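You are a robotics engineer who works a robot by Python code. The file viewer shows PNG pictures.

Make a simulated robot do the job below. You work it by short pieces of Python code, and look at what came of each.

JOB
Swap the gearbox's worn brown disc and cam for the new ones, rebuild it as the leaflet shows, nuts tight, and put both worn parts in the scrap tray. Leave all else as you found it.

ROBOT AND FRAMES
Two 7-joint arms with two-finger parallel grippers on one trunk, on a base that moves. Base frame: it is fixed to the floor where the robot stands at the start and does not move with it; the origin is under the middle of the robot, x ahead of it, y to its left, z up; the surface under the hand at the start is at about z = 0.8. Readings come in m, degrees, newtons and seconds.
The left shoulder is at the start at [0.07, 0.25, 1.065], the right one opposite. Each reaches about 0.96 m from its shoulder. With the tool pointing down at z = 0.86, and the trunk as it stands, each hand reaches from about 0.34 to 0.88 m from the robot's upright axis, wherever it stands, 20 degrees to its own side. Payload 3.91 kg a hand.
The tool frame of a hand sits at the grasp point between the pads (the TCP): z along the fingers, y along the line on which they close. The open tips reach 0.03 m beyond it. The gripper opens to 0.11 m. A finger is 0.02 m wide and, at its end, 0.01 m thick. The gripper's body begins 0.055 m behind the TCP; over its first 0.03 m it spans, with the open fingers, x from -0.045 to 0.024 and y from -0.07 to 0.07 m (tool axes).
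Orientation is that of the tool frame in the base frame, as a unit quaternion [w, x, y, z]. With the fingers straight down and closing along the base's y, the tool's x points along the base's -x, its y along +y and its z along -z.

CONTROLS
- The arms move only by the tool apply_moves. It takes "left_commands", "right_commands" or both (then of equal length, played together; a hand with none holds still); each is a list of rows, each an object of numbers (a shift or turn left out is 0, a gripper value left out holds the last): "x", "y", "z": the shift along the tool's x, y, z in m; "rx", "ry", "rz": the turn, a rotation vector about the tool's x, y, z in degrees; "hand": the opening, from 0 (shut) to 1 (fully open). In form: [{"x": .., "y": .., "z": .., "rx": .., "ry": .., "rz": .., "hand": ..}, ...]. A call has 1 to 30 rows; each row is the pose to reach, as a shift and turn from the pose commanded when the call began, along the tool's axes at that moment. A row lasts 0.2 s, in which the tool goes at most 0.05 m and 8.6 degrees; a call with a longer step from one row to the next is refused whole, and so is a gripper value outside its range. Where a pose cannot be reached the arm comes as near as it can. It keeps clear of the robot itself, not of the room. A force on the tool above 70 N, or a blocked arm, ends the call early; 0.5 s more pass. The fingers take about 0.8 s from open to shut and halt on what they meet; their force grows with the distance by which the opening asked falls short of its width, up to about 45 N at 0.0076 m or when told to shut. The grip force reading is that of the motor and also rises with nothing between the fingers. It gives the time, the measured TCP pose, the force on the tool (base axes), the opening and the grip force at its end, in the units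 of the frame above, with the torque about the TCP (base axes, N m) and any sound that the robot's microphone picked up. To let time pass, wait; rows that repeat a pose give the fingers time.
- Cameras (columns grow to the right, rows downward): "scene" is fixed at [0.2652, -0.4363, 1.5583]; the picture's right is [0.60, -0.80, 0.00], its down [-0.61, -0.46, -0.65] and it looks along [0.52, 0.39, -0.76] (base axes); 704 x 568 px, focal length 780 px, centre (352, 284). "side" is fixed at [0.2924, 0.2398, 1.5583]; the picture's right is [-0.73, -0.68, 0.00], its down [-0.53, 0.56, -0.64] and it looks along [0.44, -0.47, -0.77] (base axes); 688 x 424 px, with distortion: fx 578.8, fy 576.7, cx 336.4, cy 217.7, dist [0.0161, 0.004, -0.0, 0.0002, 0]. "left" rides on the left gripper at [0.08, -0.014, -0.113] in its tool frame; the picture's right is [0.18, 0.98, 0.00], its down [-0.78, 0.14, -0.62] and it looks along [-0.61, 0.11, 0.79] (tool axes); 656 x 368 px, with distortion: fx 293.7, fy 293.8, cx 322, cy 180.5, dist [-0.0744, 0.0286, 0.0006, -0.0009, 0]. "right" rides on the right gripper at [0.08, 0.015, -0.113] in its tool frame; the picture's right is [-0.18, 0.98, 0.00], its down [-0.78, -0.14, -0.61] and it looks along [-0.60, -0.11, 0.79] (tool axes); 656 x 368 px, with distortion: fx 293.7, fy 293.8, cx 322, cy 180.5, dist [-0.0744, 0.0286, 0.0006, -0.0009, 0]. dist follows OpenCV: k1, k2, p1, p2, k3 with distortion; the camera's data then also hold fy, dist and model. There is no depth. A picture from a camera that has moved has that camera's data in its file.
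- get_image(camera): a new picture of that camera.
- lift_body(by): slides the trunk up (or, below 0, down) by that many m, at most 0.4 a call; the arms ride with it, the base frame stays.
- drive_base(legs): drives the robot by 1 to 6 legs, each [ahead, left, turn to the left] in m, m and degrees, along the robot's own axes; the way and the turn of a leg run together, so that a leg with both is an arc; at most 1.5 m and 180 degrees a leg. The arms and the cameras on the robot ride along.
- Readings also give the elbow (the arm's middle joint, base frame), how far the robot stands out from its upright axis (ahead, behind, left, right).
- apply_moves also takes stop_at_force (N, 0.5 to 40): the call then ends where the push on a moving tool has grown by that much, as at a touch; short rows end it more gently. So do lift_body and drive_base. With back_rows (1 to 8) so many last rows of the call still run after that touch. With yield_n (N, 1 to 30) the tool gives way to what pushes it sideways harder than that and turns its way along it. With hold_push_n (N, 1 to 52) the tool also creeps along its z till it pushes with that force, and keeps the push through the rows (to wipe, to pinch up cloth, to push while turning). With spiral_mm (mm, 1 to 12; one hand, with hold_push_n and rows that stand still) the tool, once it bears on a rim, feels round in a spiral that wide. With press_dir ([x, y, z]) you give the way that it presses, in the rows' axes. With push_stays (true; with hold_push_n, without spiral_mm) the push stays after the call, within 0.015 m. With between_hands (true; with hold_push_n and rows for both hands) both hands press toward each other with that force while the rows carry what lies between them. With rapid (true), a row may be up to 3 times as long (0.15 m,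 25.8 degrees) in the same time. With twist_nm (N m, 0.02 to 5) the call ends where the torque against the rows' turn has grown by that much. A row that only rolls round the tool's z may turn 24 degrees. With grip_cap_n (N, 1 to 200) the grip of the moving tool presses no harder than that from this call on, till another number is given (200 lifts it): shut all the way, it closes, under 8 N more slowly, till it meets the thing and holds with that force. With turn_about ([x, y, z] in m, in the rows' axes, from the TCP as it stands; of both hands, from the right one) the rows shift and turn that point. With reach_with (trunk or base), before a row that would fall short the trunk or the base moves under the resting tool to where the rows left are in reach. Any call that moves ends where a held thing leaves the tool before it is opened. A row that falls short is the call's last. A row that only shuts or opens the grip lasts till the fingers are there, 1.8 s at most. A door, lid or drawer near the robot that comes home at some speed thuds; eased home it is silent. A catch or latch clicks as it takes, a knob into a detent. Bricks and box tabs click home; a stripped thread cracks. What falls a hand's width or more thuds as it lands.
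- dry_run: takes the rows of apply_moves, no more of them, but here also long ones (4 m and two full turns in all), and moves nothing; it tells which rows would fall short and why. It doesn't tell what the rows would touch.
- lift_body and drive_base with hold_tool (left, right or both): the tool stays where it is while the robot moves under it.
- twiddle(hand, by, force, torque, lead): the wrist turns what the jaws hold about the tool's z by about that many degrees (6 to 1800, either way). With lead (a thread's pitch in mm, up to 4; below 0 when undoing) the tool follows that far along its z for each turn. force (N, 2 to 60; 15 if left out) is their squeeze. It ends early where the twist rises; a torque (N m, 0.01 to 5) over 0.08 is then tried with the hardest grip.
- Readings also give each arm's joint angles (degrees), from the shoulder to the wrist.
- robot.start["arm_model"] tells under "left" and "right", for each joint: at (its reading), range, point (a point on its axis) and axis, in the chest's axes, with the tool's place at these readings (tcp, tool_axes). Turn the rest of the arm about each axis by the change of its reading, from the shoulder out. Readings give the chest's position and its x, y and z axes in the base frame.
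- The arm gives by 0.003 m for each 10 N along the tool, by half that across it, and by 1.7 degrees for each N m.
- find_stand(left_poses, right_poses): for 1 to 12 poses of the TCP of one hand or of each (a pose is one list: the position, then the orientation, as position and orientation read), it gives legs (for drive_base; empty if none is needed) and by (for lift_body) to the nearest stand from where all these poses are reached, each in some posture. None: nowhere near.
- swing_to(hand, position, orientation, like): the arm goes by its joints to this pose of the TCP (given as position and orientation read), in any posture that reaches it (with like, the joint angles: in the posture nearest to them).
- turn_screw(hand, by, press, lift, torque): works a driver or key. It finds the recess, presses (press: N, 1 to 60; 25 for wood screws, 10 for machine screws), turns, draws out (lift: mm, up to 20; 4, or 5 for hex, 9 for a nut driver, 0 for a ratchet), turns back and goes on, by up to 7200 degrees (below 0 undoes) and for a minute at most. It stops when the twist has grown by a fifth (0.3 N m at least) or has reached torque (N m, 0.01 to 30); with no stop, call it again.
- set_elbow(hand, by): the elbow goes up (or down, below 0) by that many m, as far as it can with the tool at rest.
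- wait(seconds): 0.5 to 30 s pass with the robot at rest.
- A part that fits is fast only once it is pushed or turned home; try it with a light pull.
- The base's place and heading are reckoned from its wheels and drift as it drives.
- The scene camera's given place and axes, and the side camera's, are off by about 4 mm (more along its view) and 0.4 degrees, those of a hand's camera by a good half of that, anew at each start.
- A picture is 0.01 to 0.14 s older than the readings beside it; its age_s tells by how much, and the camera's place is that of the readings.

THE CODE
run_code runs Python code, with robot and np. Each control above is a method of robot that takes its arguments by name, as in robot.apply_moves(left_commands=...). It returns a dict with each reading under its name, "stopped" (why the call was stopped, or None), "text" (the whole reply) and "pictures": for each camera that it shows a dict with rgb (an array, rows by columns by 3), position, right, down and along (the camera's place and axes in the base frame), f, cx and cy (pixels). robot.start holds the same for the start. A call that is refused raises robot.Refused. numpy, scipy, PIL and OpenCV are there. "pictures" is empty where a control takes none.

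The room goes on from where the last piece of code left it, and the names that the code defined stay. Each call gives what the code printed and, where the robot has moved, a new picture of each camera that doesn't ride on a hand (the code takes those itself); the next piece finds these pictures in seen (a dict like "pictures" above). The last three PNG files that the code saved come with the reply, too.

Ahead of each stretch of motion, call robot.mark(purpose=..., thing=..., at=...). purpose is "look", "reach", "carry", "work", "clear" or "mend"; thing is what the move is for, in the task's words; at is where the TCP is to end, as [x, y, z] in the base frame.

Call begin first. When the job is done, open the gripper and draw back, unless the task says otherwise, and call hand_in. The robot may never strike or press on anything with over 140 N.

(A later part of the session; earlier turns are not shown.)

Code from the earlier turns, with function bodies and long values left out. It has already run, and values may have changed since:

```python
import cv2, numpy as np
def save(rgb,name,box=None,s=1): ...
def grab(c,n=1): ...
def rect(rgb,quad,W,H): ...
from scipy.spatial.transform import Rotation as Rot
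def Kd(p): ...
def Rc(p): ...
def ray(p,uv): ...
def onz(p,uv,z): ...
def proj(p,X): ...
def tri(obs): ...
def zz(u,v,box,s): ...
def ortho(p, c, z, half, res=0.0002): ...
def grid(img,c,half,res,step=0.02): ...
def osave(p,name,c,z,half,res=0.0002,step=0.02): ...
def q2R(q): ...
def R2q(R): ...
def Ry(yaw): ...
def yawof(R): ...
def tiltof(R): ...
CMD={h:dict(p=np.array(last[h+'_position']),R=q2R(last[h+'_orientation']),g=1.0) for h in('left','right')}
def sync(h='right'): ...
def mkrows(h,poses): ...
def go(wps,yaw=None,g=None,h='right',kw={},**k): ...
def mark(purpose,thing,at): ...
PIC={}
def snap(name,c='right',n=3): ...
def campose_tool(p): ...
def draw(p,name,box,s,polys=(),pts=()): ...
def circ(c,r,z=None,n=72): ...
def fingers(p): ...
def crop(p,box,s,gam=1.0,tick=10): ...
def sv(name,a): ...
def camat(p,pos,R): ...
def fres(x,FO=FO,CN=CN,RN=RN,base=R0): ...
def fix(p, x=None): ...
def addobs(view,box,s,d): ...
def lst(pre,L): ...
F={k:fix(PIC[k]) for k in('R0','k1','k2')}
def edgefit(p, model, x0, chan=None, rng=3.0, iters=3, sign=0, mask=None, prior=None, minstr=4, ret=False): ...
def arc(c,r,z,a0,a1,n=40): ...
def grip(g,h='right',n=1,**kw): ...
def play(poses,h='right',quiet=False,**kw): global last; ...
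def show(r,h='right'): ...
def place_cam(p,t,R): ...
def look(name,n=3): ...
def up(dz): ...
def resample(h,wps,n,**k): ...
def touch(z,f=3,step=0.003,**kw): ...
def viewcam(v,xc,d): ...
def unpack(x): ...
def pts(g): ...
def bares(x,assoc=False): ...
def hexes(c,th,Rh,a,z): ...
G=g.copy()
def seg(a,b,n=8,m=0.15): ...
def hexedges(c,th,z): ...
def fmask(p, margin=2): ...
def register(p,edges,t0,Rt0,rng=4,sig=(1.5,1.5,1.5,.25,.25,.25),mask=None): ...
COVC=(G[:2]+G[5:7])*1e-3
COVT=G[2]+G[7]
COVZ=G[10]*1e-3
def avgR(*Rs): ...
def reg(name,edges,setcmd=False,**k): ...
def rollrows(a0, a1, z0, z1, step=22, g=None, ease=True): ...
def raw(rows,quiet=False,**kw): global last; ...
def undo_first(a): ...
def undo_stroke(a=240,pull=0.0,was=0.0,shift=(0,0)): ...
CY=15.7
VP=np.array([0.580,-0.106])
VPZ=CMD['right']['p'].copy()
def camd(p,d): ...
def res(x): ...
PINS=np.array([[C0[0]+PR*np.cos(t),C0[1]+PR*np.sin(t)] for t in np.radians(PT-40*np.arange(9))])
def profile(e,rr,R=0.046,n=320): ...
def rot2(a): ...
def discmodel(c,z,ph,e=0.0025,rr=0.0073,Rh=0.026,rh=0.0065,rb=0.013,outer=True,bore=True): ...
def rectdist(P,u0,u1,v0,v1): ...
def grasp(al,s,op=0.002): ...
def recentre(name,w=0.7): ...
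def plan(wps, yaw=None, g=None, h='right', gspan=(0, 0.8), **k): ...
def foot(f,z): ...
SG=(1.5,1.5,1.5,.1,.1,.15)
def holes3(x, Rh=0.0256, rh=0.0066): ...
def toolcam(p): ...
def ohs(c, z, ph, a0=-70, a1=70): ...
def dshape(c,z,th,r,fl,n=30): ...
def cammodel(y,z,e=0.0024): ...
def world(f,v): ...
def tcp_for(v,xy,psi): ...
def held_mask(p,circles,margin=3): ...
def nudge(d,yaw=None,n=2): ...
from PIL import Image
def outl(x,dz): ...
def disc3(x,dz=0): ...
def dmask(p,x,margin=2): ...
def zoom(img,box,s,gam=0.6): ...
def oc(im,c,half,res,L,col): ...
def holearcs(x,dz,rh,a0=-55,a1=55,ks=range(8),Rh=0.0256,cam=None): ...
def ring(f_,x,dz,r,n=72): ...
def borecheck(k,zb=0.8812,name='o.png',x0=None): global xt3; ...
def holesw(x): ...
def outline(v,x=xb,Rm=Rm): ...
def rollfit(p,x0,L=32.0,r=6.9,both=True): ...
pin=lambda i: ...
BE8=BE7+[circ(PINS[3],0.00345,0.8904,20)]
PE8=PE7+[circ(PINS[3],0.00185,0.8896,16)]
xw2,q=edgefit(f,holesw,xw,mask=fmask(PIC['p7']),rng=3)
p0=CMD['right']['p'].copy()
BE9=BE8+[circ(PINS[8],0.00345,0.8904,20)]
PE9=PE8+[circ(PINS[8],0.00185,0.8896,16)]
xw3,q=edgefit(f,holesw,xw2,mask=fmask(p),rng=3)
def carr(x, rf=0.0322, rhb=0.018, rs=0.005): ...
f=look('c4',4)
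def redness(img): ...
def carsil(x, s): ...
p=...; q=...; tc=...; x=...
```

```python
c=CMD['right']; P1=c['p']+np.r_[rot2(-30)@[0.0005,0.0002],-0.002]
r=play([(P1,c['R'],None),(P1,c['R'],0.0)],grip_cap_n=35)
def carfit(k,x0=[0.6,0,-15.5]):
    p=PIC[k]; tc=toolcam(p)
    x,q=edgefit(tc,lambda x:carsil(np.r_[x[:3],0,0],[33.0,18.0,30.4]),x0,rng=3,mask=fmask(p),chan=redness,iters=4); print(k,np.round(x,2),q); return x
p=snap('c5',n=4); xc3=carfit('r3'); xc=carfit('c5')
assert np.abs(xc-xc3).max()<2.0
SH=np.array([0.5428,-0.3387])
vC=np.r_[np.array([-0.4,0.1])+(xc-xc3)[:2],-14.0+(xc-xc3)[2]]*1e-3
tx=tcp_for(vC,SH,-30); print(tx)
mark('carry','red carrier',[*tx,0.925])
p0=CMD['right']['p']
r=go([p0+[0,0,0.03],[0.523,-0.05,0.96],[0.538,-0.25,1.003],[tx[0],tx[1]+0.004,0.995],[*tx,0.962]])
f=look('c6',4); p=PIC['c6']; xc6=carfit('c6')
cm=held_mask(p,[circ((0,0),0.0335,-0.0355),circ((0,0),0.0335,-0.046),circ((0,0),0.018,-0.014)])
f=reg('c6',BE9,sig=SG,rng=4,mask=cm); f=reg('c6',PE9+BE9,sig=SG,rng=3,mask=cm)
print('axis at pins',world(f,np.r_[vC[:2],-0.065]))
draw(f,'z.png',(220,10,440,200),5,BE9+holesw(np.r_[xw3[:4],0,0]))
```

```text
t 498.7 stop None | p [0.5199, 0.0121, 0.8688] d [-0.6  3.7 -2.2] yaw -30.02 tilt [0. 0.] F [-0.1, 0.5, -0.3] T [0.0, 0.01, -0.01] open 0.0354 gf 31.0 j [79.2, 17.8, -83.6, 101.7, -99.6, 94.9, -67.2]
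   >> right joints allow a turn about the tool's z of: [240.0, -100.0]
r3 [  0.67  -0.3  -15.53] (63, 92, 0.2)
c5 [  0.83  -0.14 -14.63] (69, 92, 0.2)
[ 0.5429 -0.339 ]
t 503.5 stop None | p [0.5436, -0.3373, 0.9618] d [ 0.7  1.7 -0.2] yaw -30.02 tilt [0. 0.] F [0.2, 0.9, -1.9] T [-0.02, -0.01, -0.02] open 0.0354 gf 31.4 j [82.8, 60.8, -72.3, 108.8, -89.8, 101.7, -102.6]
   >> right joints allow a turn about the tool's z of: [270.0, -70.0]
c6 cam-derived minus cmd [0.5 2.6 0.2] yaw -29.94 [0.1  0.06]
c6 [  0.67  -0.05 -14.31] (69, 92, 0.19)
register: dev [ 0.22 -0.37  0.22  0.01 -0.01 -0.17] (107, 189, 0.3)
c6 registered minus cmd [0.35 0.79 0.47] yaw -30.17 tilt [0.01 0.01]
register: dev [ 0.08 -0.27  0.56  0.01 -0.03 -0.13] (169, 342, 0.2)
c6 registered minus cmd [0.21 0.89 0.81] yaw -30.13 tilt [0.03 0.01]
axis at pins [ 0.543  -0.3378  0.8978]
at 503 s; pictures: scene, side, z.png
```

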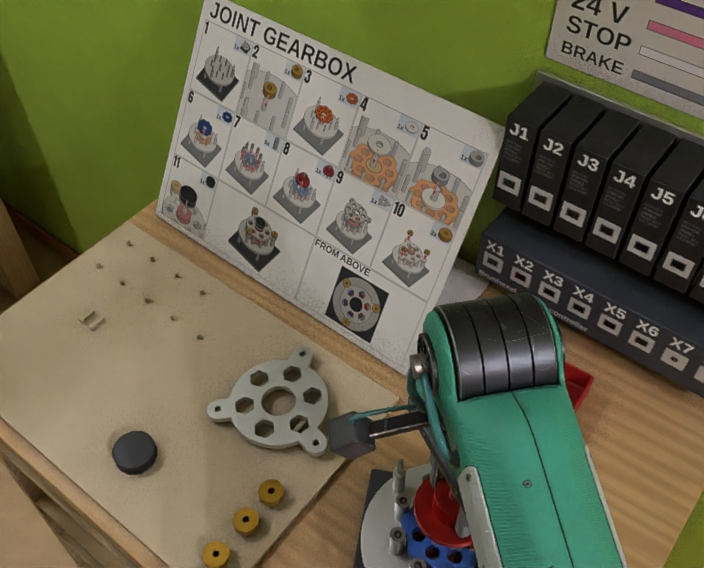

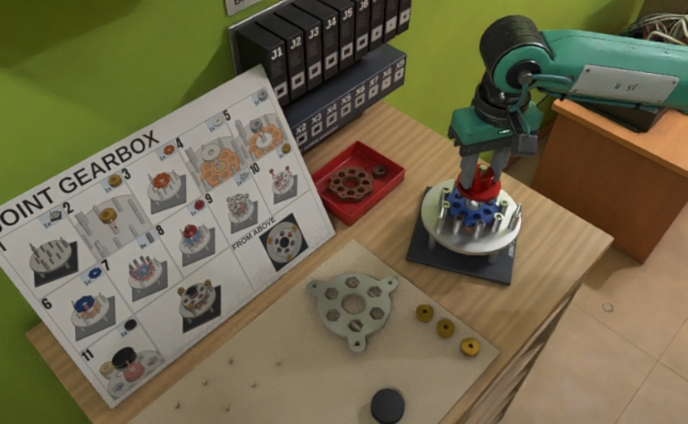

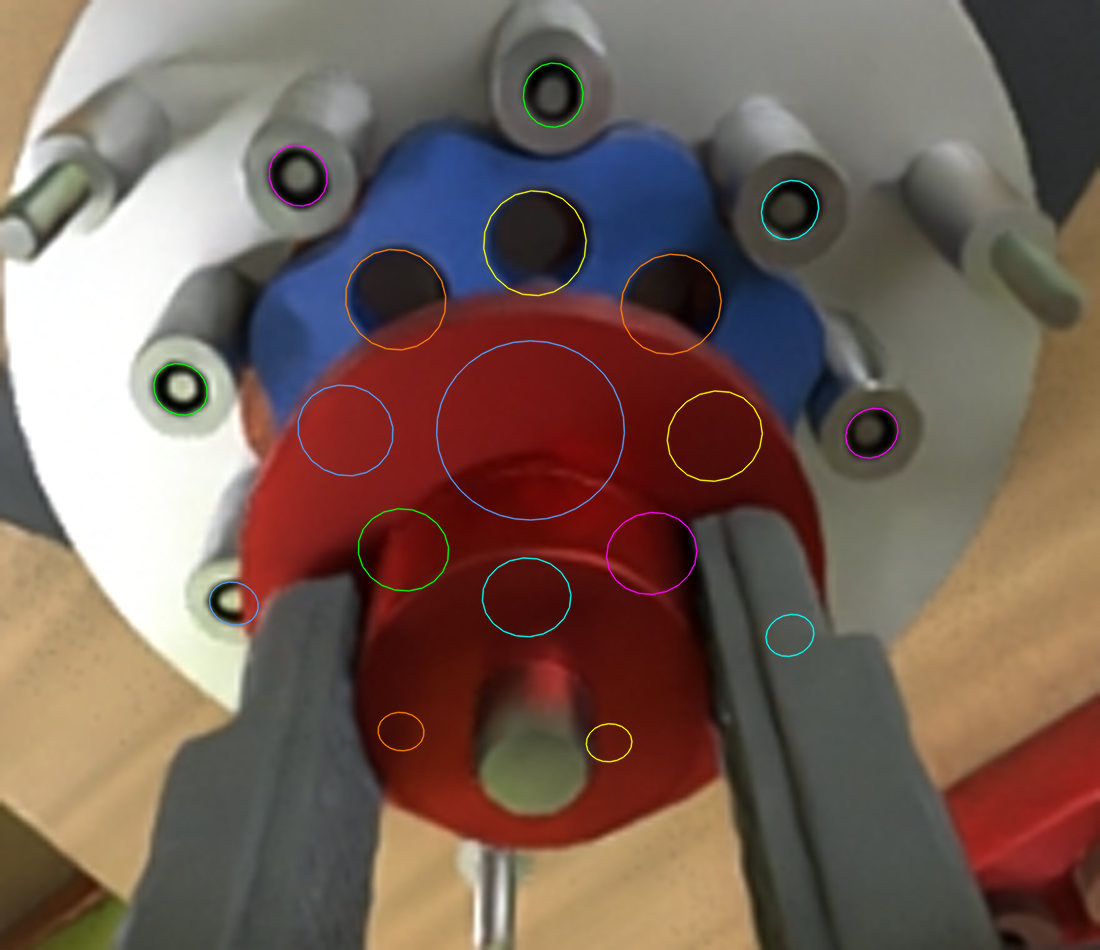

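```python
c=CMD['right']; P0=c['p'].copy(); R1=c['R']
zs=np.linspace(P0[2],0.922,11)[1:]
poses=[(np.r_[P0[:2]+np.array([-0.0005,-0.0003])*min(1,(P0[2]-z)/0.01)+np.array([-0.0002,0.0003])*max(0,(0.945-z)/0.023),z],R1,None) for z in zs]
r=play(poses,stop_at_force=4)
print(CMD['right']['p'])
f=look('c7',4); p=PIC['c7']; xc7=carfit('c7')
f=reg('c7',BE9,sig=SG,rng=4,mask=cm); f=reg('c7',PE9+BE9,sig=SG,rng=3,mask=cm)
print('tcp',f['tp'],'axis at pins',world(f,np.r_[vC[:2],-0.065]))
Image.fromarray(np.hstack([zoom(PIC[k]['rgb'],(220,10,440,200),3.5,0.7) for k in ('r2','c7')])).save('z.png')
```

```text
t 506.3 stop stopped in row 10 (right hand): the force on the tool changed by as much as was asked; the commanded pose now lies on the row's line, as far along as the tool got | p [0.5441, -0.3354, 0.9223] d [ 1.9  3.7 -0.8] yaw -30.02 tilt [ 0.11 -0.03] F [1.7, -1.2, -0.3] T [-0.06, -0.02, -0.02] open 0.0354 gf 31.1 j [79.1, 61.3, -73.7, 109.5, -93.0, 97.9, -102.8]
   >> right joints allow a turn about the tool's z of: [270.0, -70.0] / stopped in row 10 (right hand): the force on the tool changed by as much as was asked; the commanded pose now lies on the row's line, as far along as the tool got
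[ 0.5422 -0.3391  0.9231]
c7 cam-derived minus cmd [0.6 2.3 0.2] yaw -29.95 [ 0.07 -0.06]
c7 [  0.73   0.1  -14.21] (65, 92, 0.1)
register: dev [-0.13 -0.82  0.48  0.01 -0.12 -0.01] (133, 189, 0.31)
c7 registered minus cmd [0.44 0.87 0.57] yaw -30.01 tilt [0.12 0.01]
register: dev [-0.19 -0.69  0.79  0.02 -0.05  0.01] (226, 342, 0.2)
c7 registered minus cmd [0.37 1.   0.88] yaw -29.99 tilt [0.05 0.02]
tcp [ 0.5426 -0.3381  0.924 ] axis at pins [ 0.5425 -0.3377  0.859 ]
at 506 s; pictures: scene, side, z.png
```

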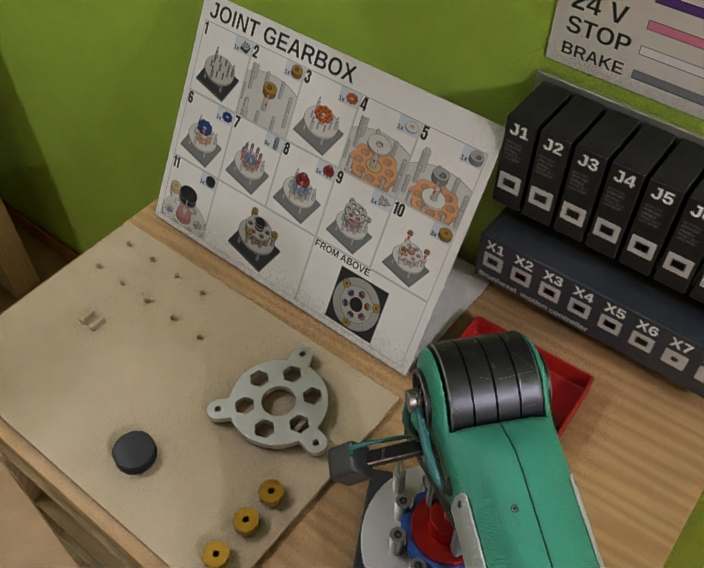

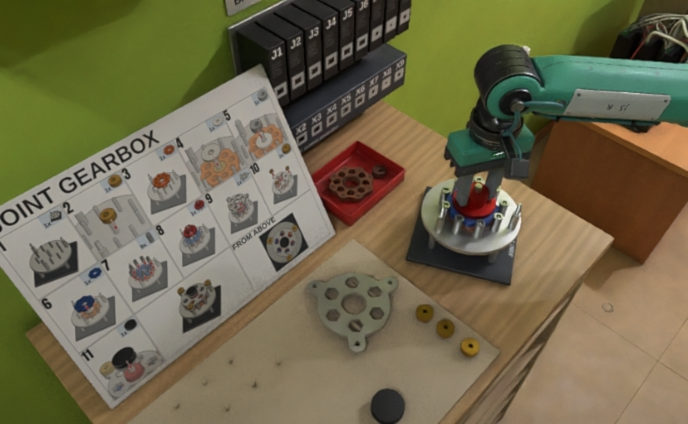

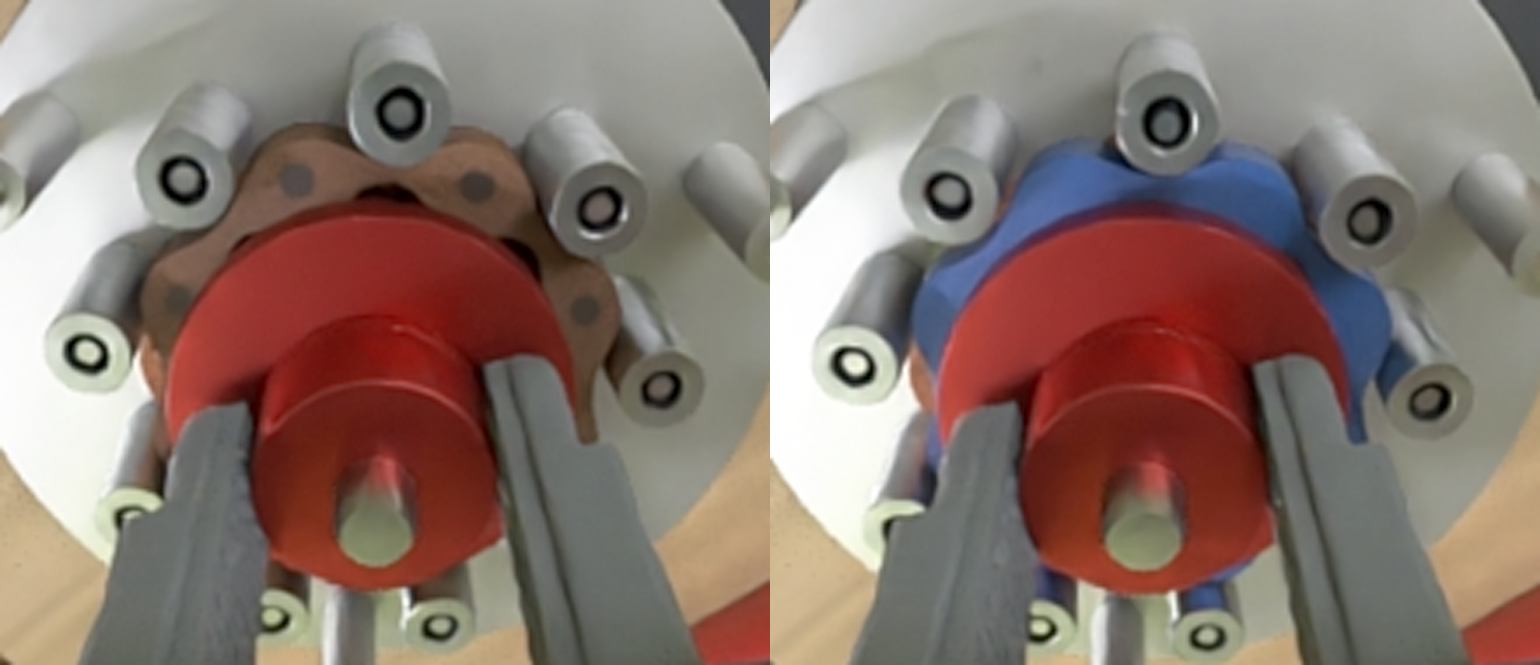

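```python
for k in ('v1','v2','v3','v4','v5','v6','v7','v8'): print(k,F[k]['tp'],round(yawof(F[k]['tR']),2),F[k]['open'],PIC[k].get('cp'))
print(COVC,COVT,COVZ,CY,VP,VPZ,G)
A=np.hstack([zoom(PIC[k]['rgb'],(130,0,530,240),1.9,0.7) for k in ('v3','v5')])
B=np.hstack([zoom(PIC[k]['rgb'],(130,0,530,240),1.9,0.7) for k in ('v7','v8')])
Image.fromarray(np.vstack([A,B])).save('z.png')
```

```text
v1 [ 0.5421 -0.3394  0.935 ] 15.48 0.1075 [ 0.5423 -0.3383  0.935 ]
v2 [ 0.5428 -0.3373  0.9321] 15.48 0.1075 [ 0.5423 -0.3383  0.932 ]
v3 [ 0.5418 -0.3379  0.9315] 15.82 0.1097 [ 0.5425 -0.338   0.932 ]
v4 [ 0.5431 -0.338   0.9224] 15.67 0.1068 [ 0.5423 -0.3382  0.9215]
v5 [ 0.5423 -0.3386  0.9455] 15.7 0.1068 [ 0.5423 -0.3386  0.9455]
v6 [ 0.58  -0.104  0.858] -44.3 0.1068 [ 0.58  -0.104  0.858]
v7 [ 0.58   -0.106   0.8457] -44.3 0.1068 [ 0.58   -0.106   0.8457]
v8 [ 0.58   -0.106   0.8457] -44.3 0.1098 [ 0.58   -0.106   0.8457]
[ 0.5423 -0.3383] 75.72282729460083 0.8998814553418332 15.7 [ 0.58  -0.106] [ 0.58   -0.106   0.8457] [ 542.5509 -338.3162   75.6841   65.8379  913.5505   -0.2072    0.0453    0.0387   36.9711   11.4421  899.8815  505.0607 -447.6148  808.1198
  581.0346 -228.7488  432.9694 -300.8923  922.0855]
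at 506 s; pictures: z.png
```

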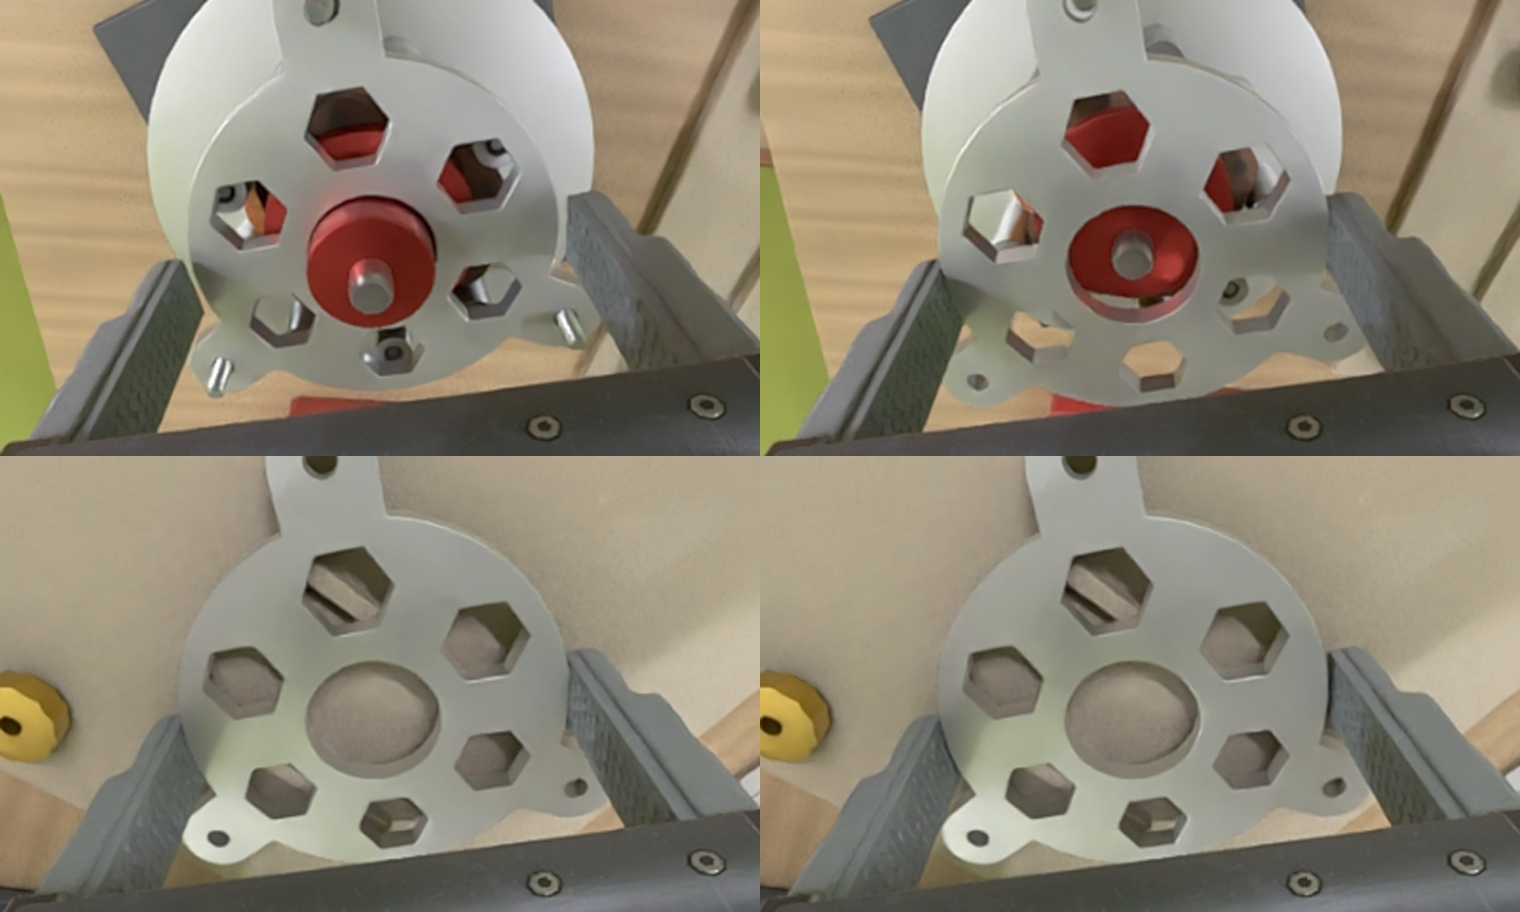

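```python
p0=CMD['right']['p'].copy()
mark('clear','red carrier',p0+[0,0,0.04])
r=play([(p0,CMD['right']['R'],0.475)],quiet=True)
mark('reach','cover',[0.58,-0.106,0.8457])
r=go([p0+[0,0,0.036],[0.553,-0.27,0.972],[0.577,-0.13,0.925],[0.58,-0.107,0.885],[0.58,-0.106,0.859]],yaw=-44.3,g=1.0,gspan=(0.3,1),yspan=(0.15,0.9))
f=look('v9',4); p=PIC['v9']
def hex3(x):
    Rm=Rot.from_rotvec([x[4],x[5],0],degrees=True).as_matrix()
    return [X@Rm.T+x[:3]*1e-3 for X in hexedges((0,0),x[3],0.0)]
def covfit(k,x0):
    p=PIC[k]; x,q=edgefit(toolcam(p),hex3,x0,rng=4,iters=4,mask=fmask(p),minstr=8); print(k,np.round(x,2),q); return x
for k in ('v4','v5','v7','v8'): covfit(k,[0,0,-22.5,60,0,0])
xv=covfit('v9',[0,0,-36,60,0,0])
draw(toolcam(p),'z.png',(130,0,530,240),3,hex3(xv)+[circ(xv[:2]*1e-3,0.05385,xv[2]*1e-3)]+foot(dict(tp=np.zeros(3),tR=Ry(0),open=p['open']),xv[2]*1e-3))
```

```text
t 510.3 stop None | p [0.5806, -0.1043, 0.8593] d [0.6 1.7 0.3] yaw -44.16 tilt [ 0.32 -0.13] F [-0.1, 0.0, 0.2] T [0.02, 0.0, 0.03] open 0.1099 gf 0.1 j [77.4, 30.7, -80.1, 99.5, -100.6, 95.0, -68.5]
   >> right joints allow a turn about the tool's z of: [240.0, -100.0]
v9 cam-derived minus cmd [-0.4  1.3 -0.1] yaw -44.07 [ 0.22 -0.14]
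v4 [ -0.74   0.04 -22.53  60.06   0.19  -0.05] (258, 288, 0.11)
v5 [ -0.53   0.05 -22.71  60.03  -0.04  -0.15] (248, 288, 0.2)
v7 [ -0.64   0.02 -22.53  59.92  -0.04  -0.03] (284, 288, 0.2)
v8 [ -0.51  -0.21 -23.    59.91  -0.22  -0.05] (285, 288, 0.11)
v9 [ -1.     1.26 -38.3   59.96  -0.3   -0.01] (284, 288, 0.11)
at 510 s; pictures: scene, side, z.png
```

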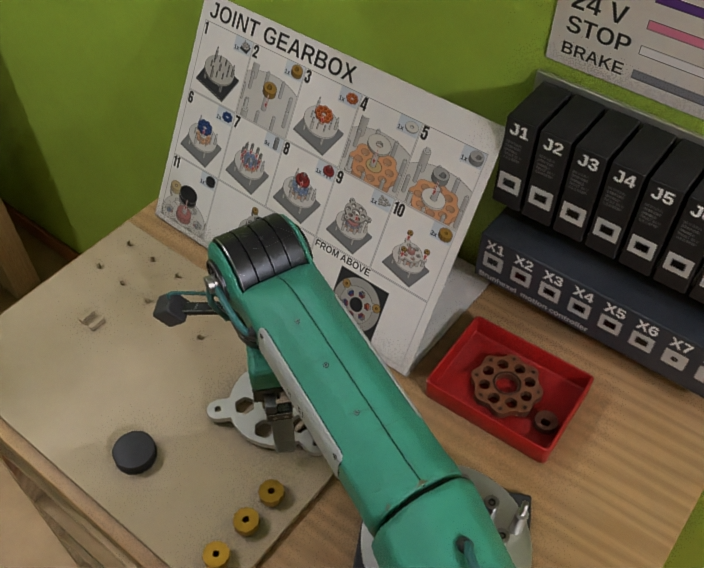

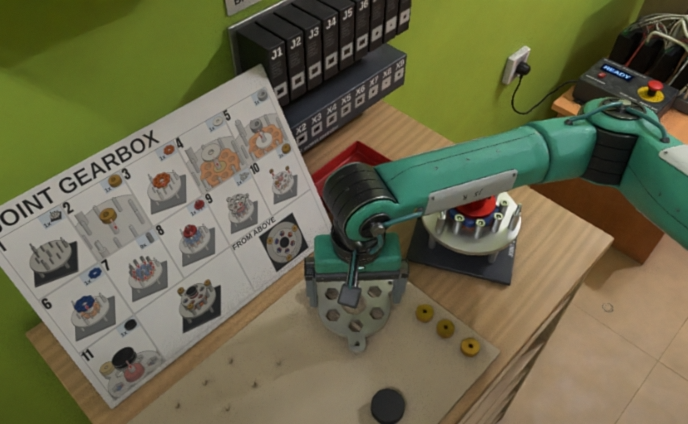

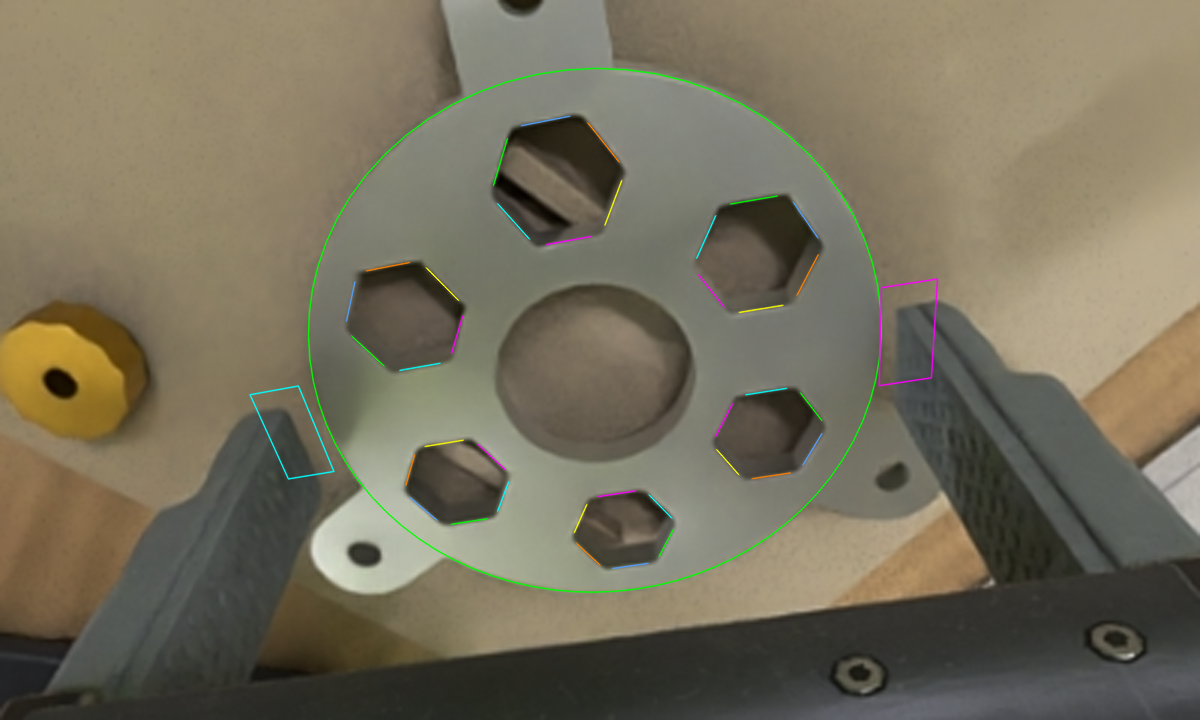

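```python
d=rot2(-44.3)@np.array([-0.5,1.25])*1e-3
r=nudge([*d,-0.006],n=3)
f=look('v10',4); xv=covfit('v10',[-0.5,0,-32.3,60,0,0])
if abs(xv[1])<0.55:
    d=rot2(-44.3)@np.array([xv[0]+0.5,xv[1]])*1e-3*0.7
    c=CMD['right']; zt=c['p'][2]+(xv[2]+22.6)*1e-3
    r=play([(np.r_[c['p'][:2]+d,z],c['R'],None) for z in np.linspace(c['p'][2],zt,5)[1:]],stop_at_force=4)
    f=look('v11',4); xv=covfit('v11',[-0.5,0,-22.6,60,0,0])
Image.fromarray(zoom(PIC[list(F)[-1]]['rgb'],(130,0,530,240),3,0.8)).save('z.png')
```

```text
t 511.3 stop None | p [0.5805, -0.1032, 0.8524] d [-0.   1.6 -0.6] yaw -44.16 tilt [ 0.28 -0.24] F [0.0, 0.6, 0.2] T [-0.01, -0.01, 0.02] open 0.1099 gf 0.1 j [76.9, 30.6, -80.5, 99.3, -101.1, 94.5, -68.6]
   >> right joints allow a turn about the tool's z of: [250.0, -100.0]
v10 cam-derived minus cmd [-0.7  0.3  1. ] yaw -44.14 [ 0.23 -0.13]
v10 [ -0.86   0.88 -31.28  60.01  -0.14   0.09] (286, 288, 0.11)
at 511 s; pictures: scene, side, z.png
```

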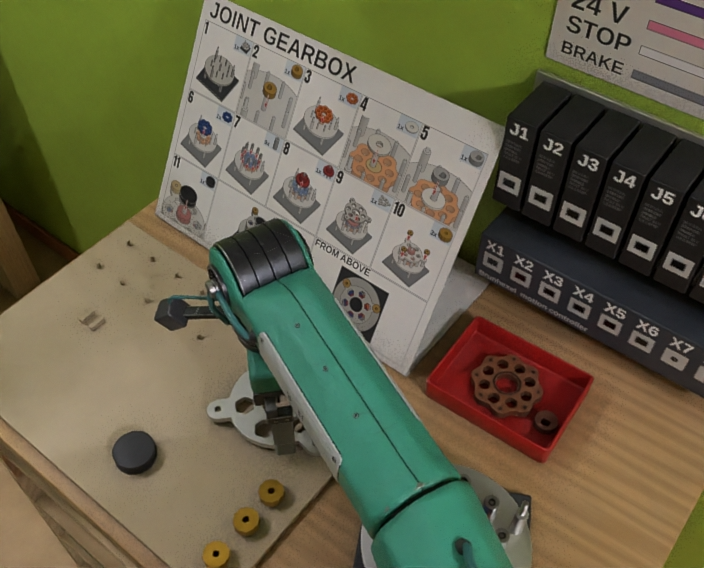

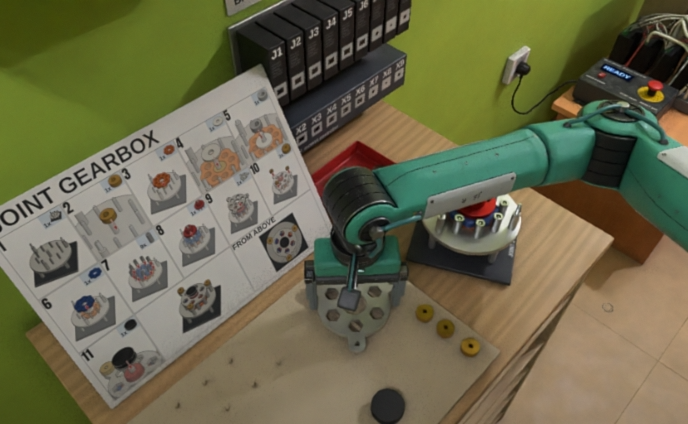

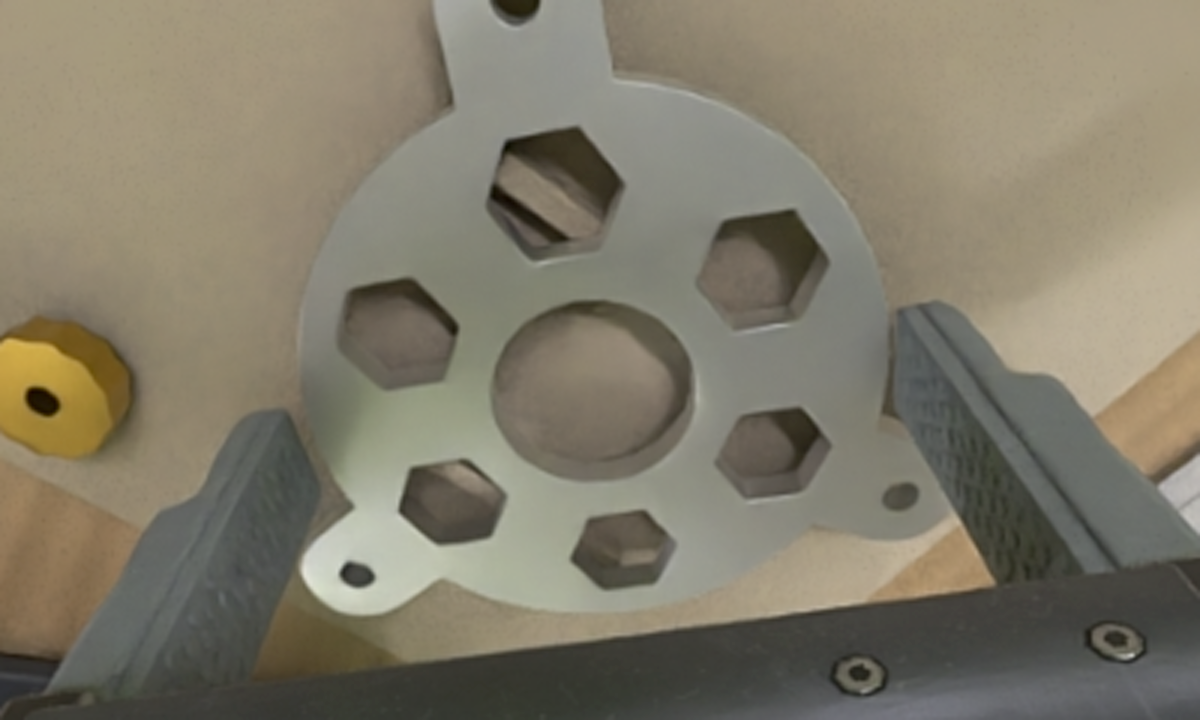

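```python
d=rot2(-44.3)@np.array([-0.3,0.9])*1e-3
c=CMD['right']; zt=c['p'][2]+(xv[2]+22.6)*1e-3
r=play([(np.r_[c['p'][:2]+d,z],c['R'],None) for z in np.linspace(c['p'][2],zt,5)],stop_at_force=4)
f=look('v11',4); xv=covfit('v11',[-0.5,0,-22.6,60,0,0])
if not r['stopped'] and abs(xv[2]+22.6)<1.5:
    r=grip(0.0,grip_cap_n=35)
    p=snap('v12',n=4); xv=covfit('v12',xv)
Image.fromarray(zoom(PIC[list(PIC)[-1]]['rgb'],(130,0,530,240),3,0.8)).save('z.png')
```

```text
t 512.7 stop None | p [0.5795, -0.1012, 0.8442] d [-1.4  2.7 -0.1] yaw -44.16 tilt [ 0.32 -0.13] F [-0.5, 0.3, 0.2] T [0.02, 0.03, 0.0] open 0.1099 gf 0.0 j [76.3, 30.4, -80.9, 99.0, -101.7, 93.8, -68.7]
   >> right joints allow a turn about the tool's z of: [250.0, -100.0]
v11 cam-derived minus cmd [-1.9  1.5  0.3] yaw -44.08 [ 0.3  -0.01]
v11 [  0.    -0.22 -23.13  59.99  -0.28   0.13] (283, 288, 0.11)
t 513.4 stop None | p [0.5796, -0.1008, 0.8438] d [-1.3  3.1 -0.5] yaw -44.05 tilt [ 0.13 -0.3 ] F [0.5, 0.3, 0.6] T [0.02, 0.0, 0.01] open 0.1068 gf 31.8 j [76.3, 30.3, -80.9, 98.9, -101.7, 93.9, -68.7]
   >> right joints allow a turn about the tool's z of: [250.0, -100.0]
v12 [  0.08   0.03 -22.75  59.98  -0.24   0.1 ] (286, 288, 0.19)
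at 513 s; pictures: scene, side, z.png
```

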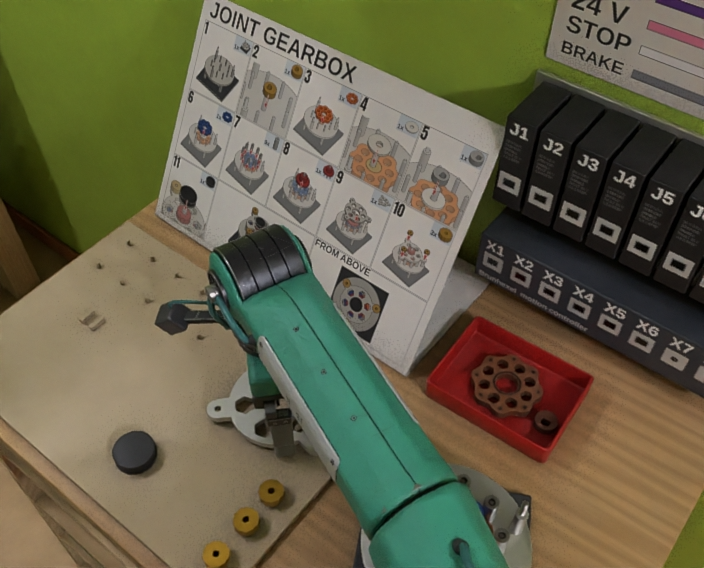

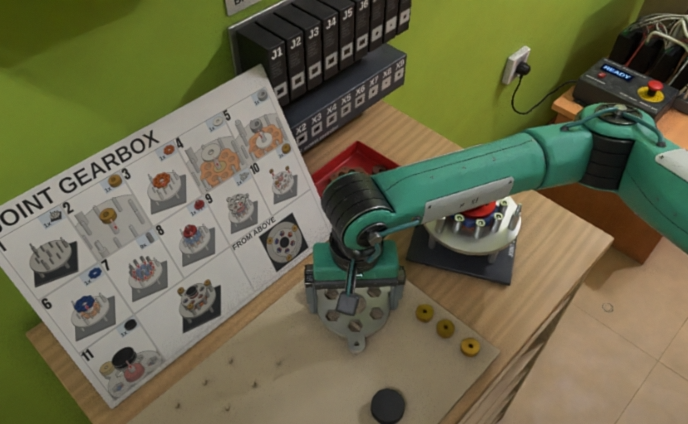

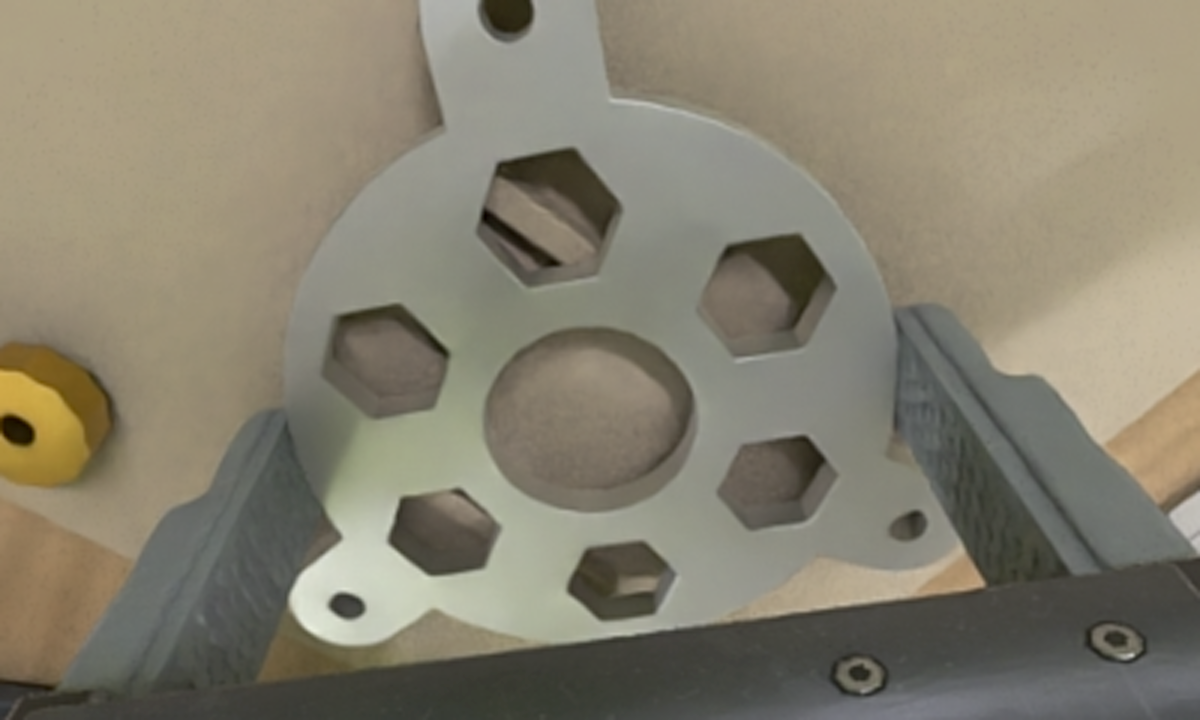

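```python
vV=xv[:3]*1e-3
SC=np.array([0.54255,-0.3383]); psi=75.70-xv[3]; tx=tcp_for(vV,SC,psi); print(psi,tx)
mark('carry','cover',[*tx,0.9225])
p0=CMD['right']['p']
r=go([p0+[0,0,0.035],[0.574,-0.14,0.95],[0.549,-0.29,0.98],[tx[0],tx[1]+0.001,0.972],[*tx,0.947]],yaw=psi,yspan=(0.15,0.85))
f=look('v13',6); p=PIC['v13']; xv2=covfit('v13',xv)
Image.fromarray(np.vstack([zoom(PIC[k]['rgb'],(130,0,530,220),3,0.9) for k in ('v5','v13')])).save('z.png')
for k in ('d1','c6','r1','r3','v3','v4'):
    f_=F[k]; az=yawof(f_['tR'])+180
    x,q=edgefit(f_,lambda x:[arc(x[:2]*1e-3,x[2]*1e-3,0.858,az-115,az-35,40),arc(x[:2]*1e-3,x[2]*1e-3,0.858,az+35,az+100,40)],[542.6,-338.3,78.5],rng=5,mask=fmask(PIC[k]),minstr=15); print(k,np.round(x,2),q)
```

```text
15.715291042302873 [ 0.5425 -0.3383]
t 517.6 stop None | p [0.5448, -0.3347, 0.946] d [ 2.3  3.6 -1. ] yaw 15.87 tilt [ 0.36 -0.07] F [0.2, -1.4, -1.7] T [0.0, 0.0, 0.03] open 0.1068 gf 31.3 j [82.4, 61.1, -74.1, 109.2, -90.7, 99.6, -148.4]
   >> right joints allow a turn about the tool's z of: [320.0, -20.0]
v13 cam-derived minus cmd [1.1 2.1 0.4] yaw 15.88 [0.18 0.1 ]
v13 [  0.13  -0.04 -22.76  60.    -0.14   0.02] (254, 288, 0.2)
d1 [ 542.97 -338.62   78.11] (63, 80, 0.2)
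c6 [ 543.23 -338.76   77.66] (65, 80, 0.11)
r1 [ 543.14 -338.34   77.81] (61, 80, 0.19)
r3 [ 542.89 -338.7    78.02] (65, 80, 0.19)
v3 [ 541.98 -338.57   77.4 ] (60, 80, 0.1)
v4 [ 542.62 -339.23   77.42] (58, 80, 0.1)
at 518 s; pictures: scene, side, z.png
```

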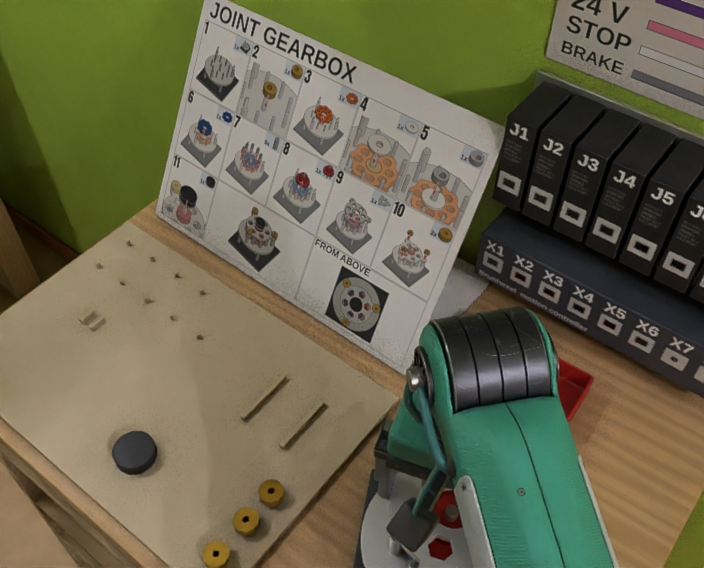

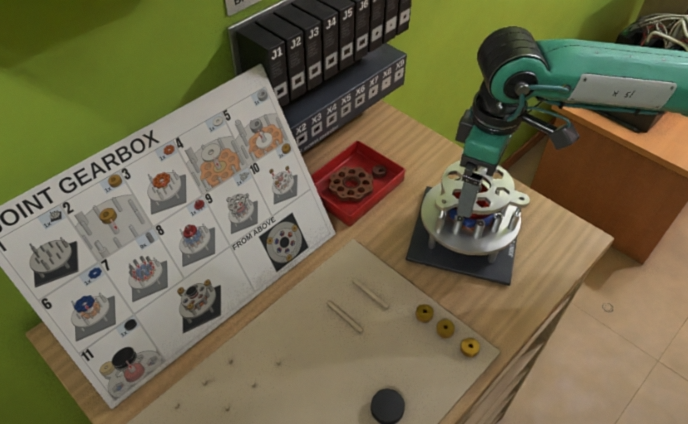

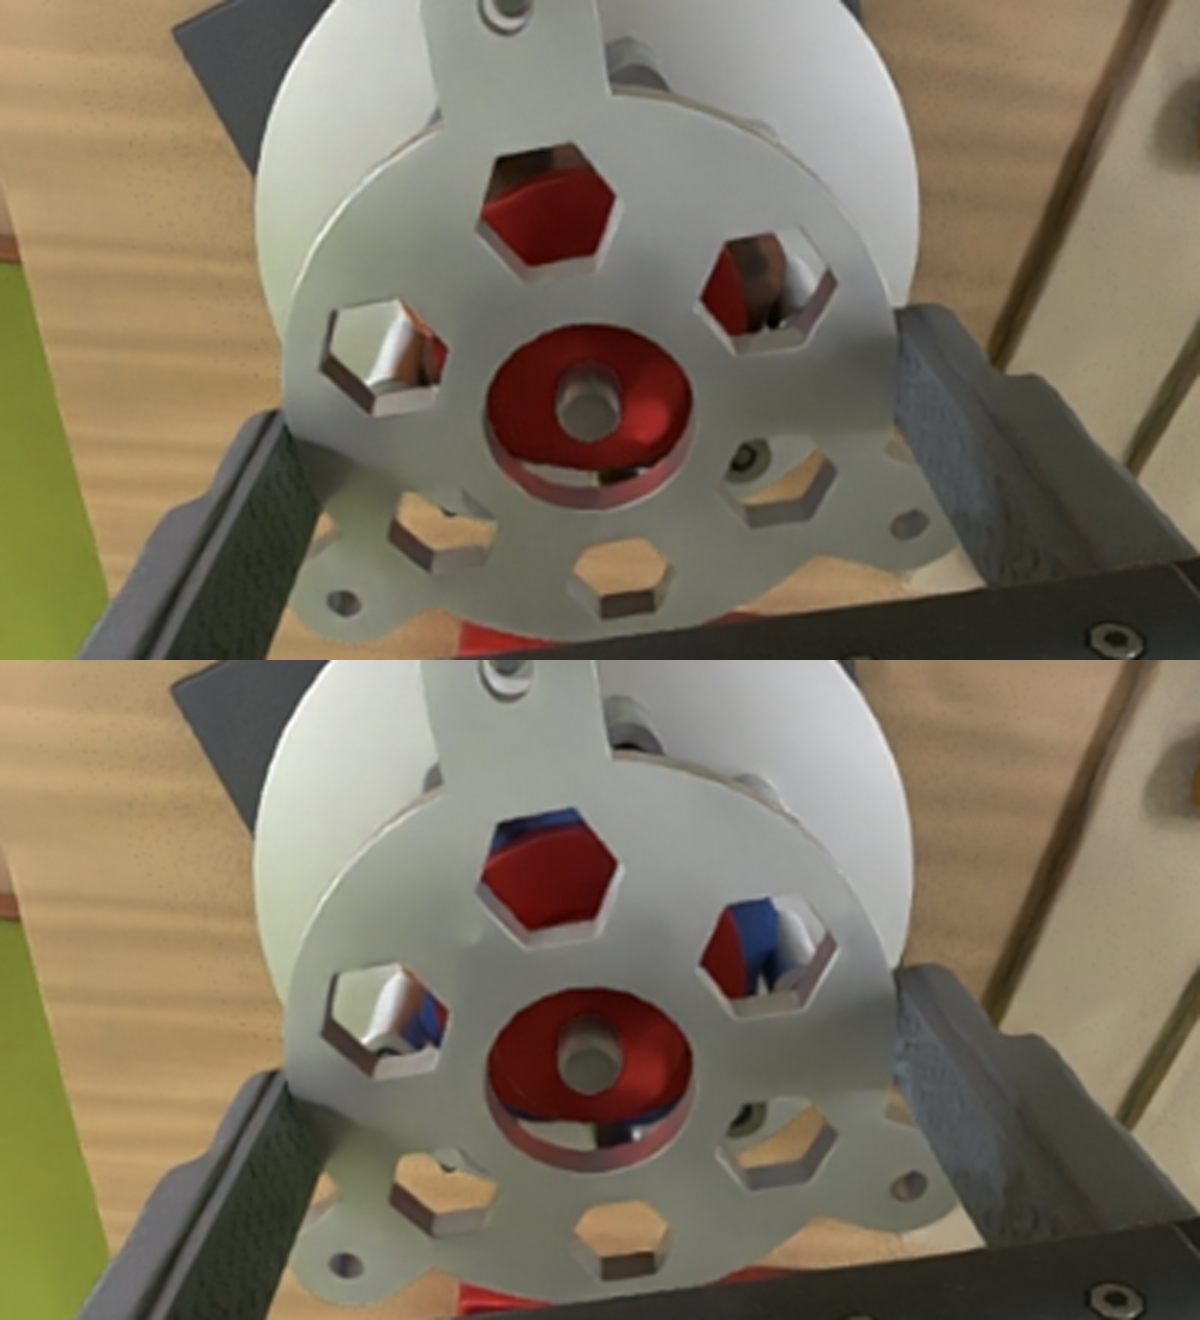

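```python
studs=[SC+rot2(75.68+120*j)@[0.06584,0] for j in range(3)]; print(studs)
# dark plate's corner, from the registered picture v3
f3=F['v3']
def px(u,v): return np.array([130+u/1.9,v/1.9])
zc=0.8081
cn=np.ravel(onz(f3,px(94,30),zc)); e1=np.ravel(onz(f3,px(146,126),zc)); e2=np.ravel(onz(f3,px(135,3),zc)); print(cn,e1,e2)
def plate(x):
    c=np.r_[x[:2]*1e-3,zc]
    return [np.linspace(c+np.r_[rot2(a)@[0.004,0],0],c+np.r_[rot2(a)@[L,0],0],24) for a,L in ((x[2],0.05),(x[3],0.022))]
a1=np.degrees(np.arctan2(*(e1-cn)[1::-1])); a2=np.degrees(np.arctan2(*(e2-cn)[1::-1]))
xp,q=edgefit(f3,plate,[cn[0]*1e3,cn[1]*1e3,a1,a2],rng=3); print(xp,q)
az=195.7
def rim(x): return [arc(x[:2]*1e-3,x[2]*1e-3,0.858,az-80,az-35,30),arc(x[:2]*1e-3,x[2]*1e-3,0.858,az+35,az+80,30)]
xr_,q=edgefit(f3,rim,[542.3,-338.5,77.5],rng=3,mask=fmask(PIC['v3'])); print(xr_,q)
xs,q=edgefit(f3,lambda x:[arc(x[:2]*1e-3,x[2]*1e-3,0.9136,-100+15,100+15,24)],[*(studs[1]*1e3),2.3],rng=2.5); print('stud in v3',xs,q)
EV=plate(xp)+rim(xr_)
vm=held_mask(p,[circ((0,0),0.0545,-0.0227),circ((0,0),0.0545,-0.028)])
for k in ('v4','v5','v13'):
    PIC[k+'_']=PIC[k]; f=reg(k+'_',EV,sig=(2,2,2,.1,.1,.3),rng=5,mask=vm)
    xk=covfit(k,xv); print('   cover centre',world(f,xk[:3]*1e-3),'phase',xk[3]+yawof(f['tR']))
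    tc=toolcam(PIC[k]); zs=0.9136-f['tp'][2]
    s0=rot2(-yawof(f['tR']))@(studs[1]-f['tp'][:2])
    xs,q=edgefit(tc,lambda x:[arc(x[:2]*1e-3,x[2]*1e-3,zs,-110,110,24)],[*(s0*1e3),2.3],rng=2.0); print('   stud',np.round(xs,2),q,'pred',np.round(s0*1e3,2))
    h0=xk[:2]+rot2(xk[3]+120)@[65.84,0]
    xh,q=edgefit(tc,lambda x:[arc(x[:2]*1e-3,x[2]*1e-3,xk[2]*1e-3,-120,120,24)],[*h0,3.1],rng=2.0); print('   hole',np.round(xh,2),q,'pred',np.round(h0,2))
Image.fromarray(np.hstack([zoom(PIC[k]['rgb'],(280,0,320,24),12,0.9) for k in ('v4','v5','v13')])).save('z.png')
```

```text
[array([ 0.5588, -0.2745]), array([ 0.4792, -0.3561]), array([ 0.5897, -0.3843])]
[ 0.5055 -0.4476  0.8081] [ 0.5409 -0.4323  0.8081] [ 0.4951 -0.4305  0.8081]
[ 504.2973 -449.0209   25.6158  116.4362] (42, 48, 0.1)
[ 541.8176 -338.5979   77.2934] (51, 60, 0.1)
stud in v3 [ 478.4511 -355.9637    3.1743] (24, 24, 0.34)
register: dev [-0.37 -0.59  0.71 -0.28  0.01  0.07] (94, 108, 0.1)
v4_ registered minus cmd [0.14 0.96 0.83] yaw 15.77 tilt [-0.01 -0.28]
v4 [ -0.74   0.04 -22.53  60.06   0.2   -0.05] (258, 288, 0.11)
   cover centre [ 0.5418 -0.3375  0.8998] phase 75.83392360497929
   stud [-66.48  -0.56   2.89] (21, 24, 0.28) pred [-66.07  -0.96]
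   hole [-65.    -0.94   2.8 ] (12, 24, 0.26) pred [-66.58  -0.03]
register: dev [-0.12 -0.78  0.4  -0.28  0.    0.11] (83, 108, 0.1)
v5_ registered minus cmd [0.61 0.48 1.1 ] yaw 15.81 tilt [-0.   -0.28]
v5 [ -0.55   0.05 -22.68  60.03  -0.04  -0.13] (247, 288, 0.2)
   cover centre [ 0.5424 -0.3383  0.9239] phase 75.83548572024982
   stud [-66.55   0.35   2.91] (14, 24, 0.1) pred [-66.29   0.05]
   hole [-66.59   0.19   2.95] (16, 24, 0.2) pred [-66.39   0.02]
register: dev [-0.21 -0.73  1.61 -0.1  -0.    0.11] (82, 108, 0.12)
v13_ registered minus cmd [0.67 0.89 1.67] yaw 15.83 tilt [ 0.  -0.1]
v13 [  0.13  -0.04 -22.76  60.    -0.14   0.02] (254, 288, 0.2)
   cover centre [ 0.5433 -0.3375  0.9259] phase 75.82622401563293
   stud [-66.32  -0.79   2.42] (14, 24, 0.12) pred [-66.65  -0.47]
   hole [-66.23   0.49   3.33] (17, 24, 0.1) pred [-65.71  -0.04]
at 518 s; pictures: z.png
```

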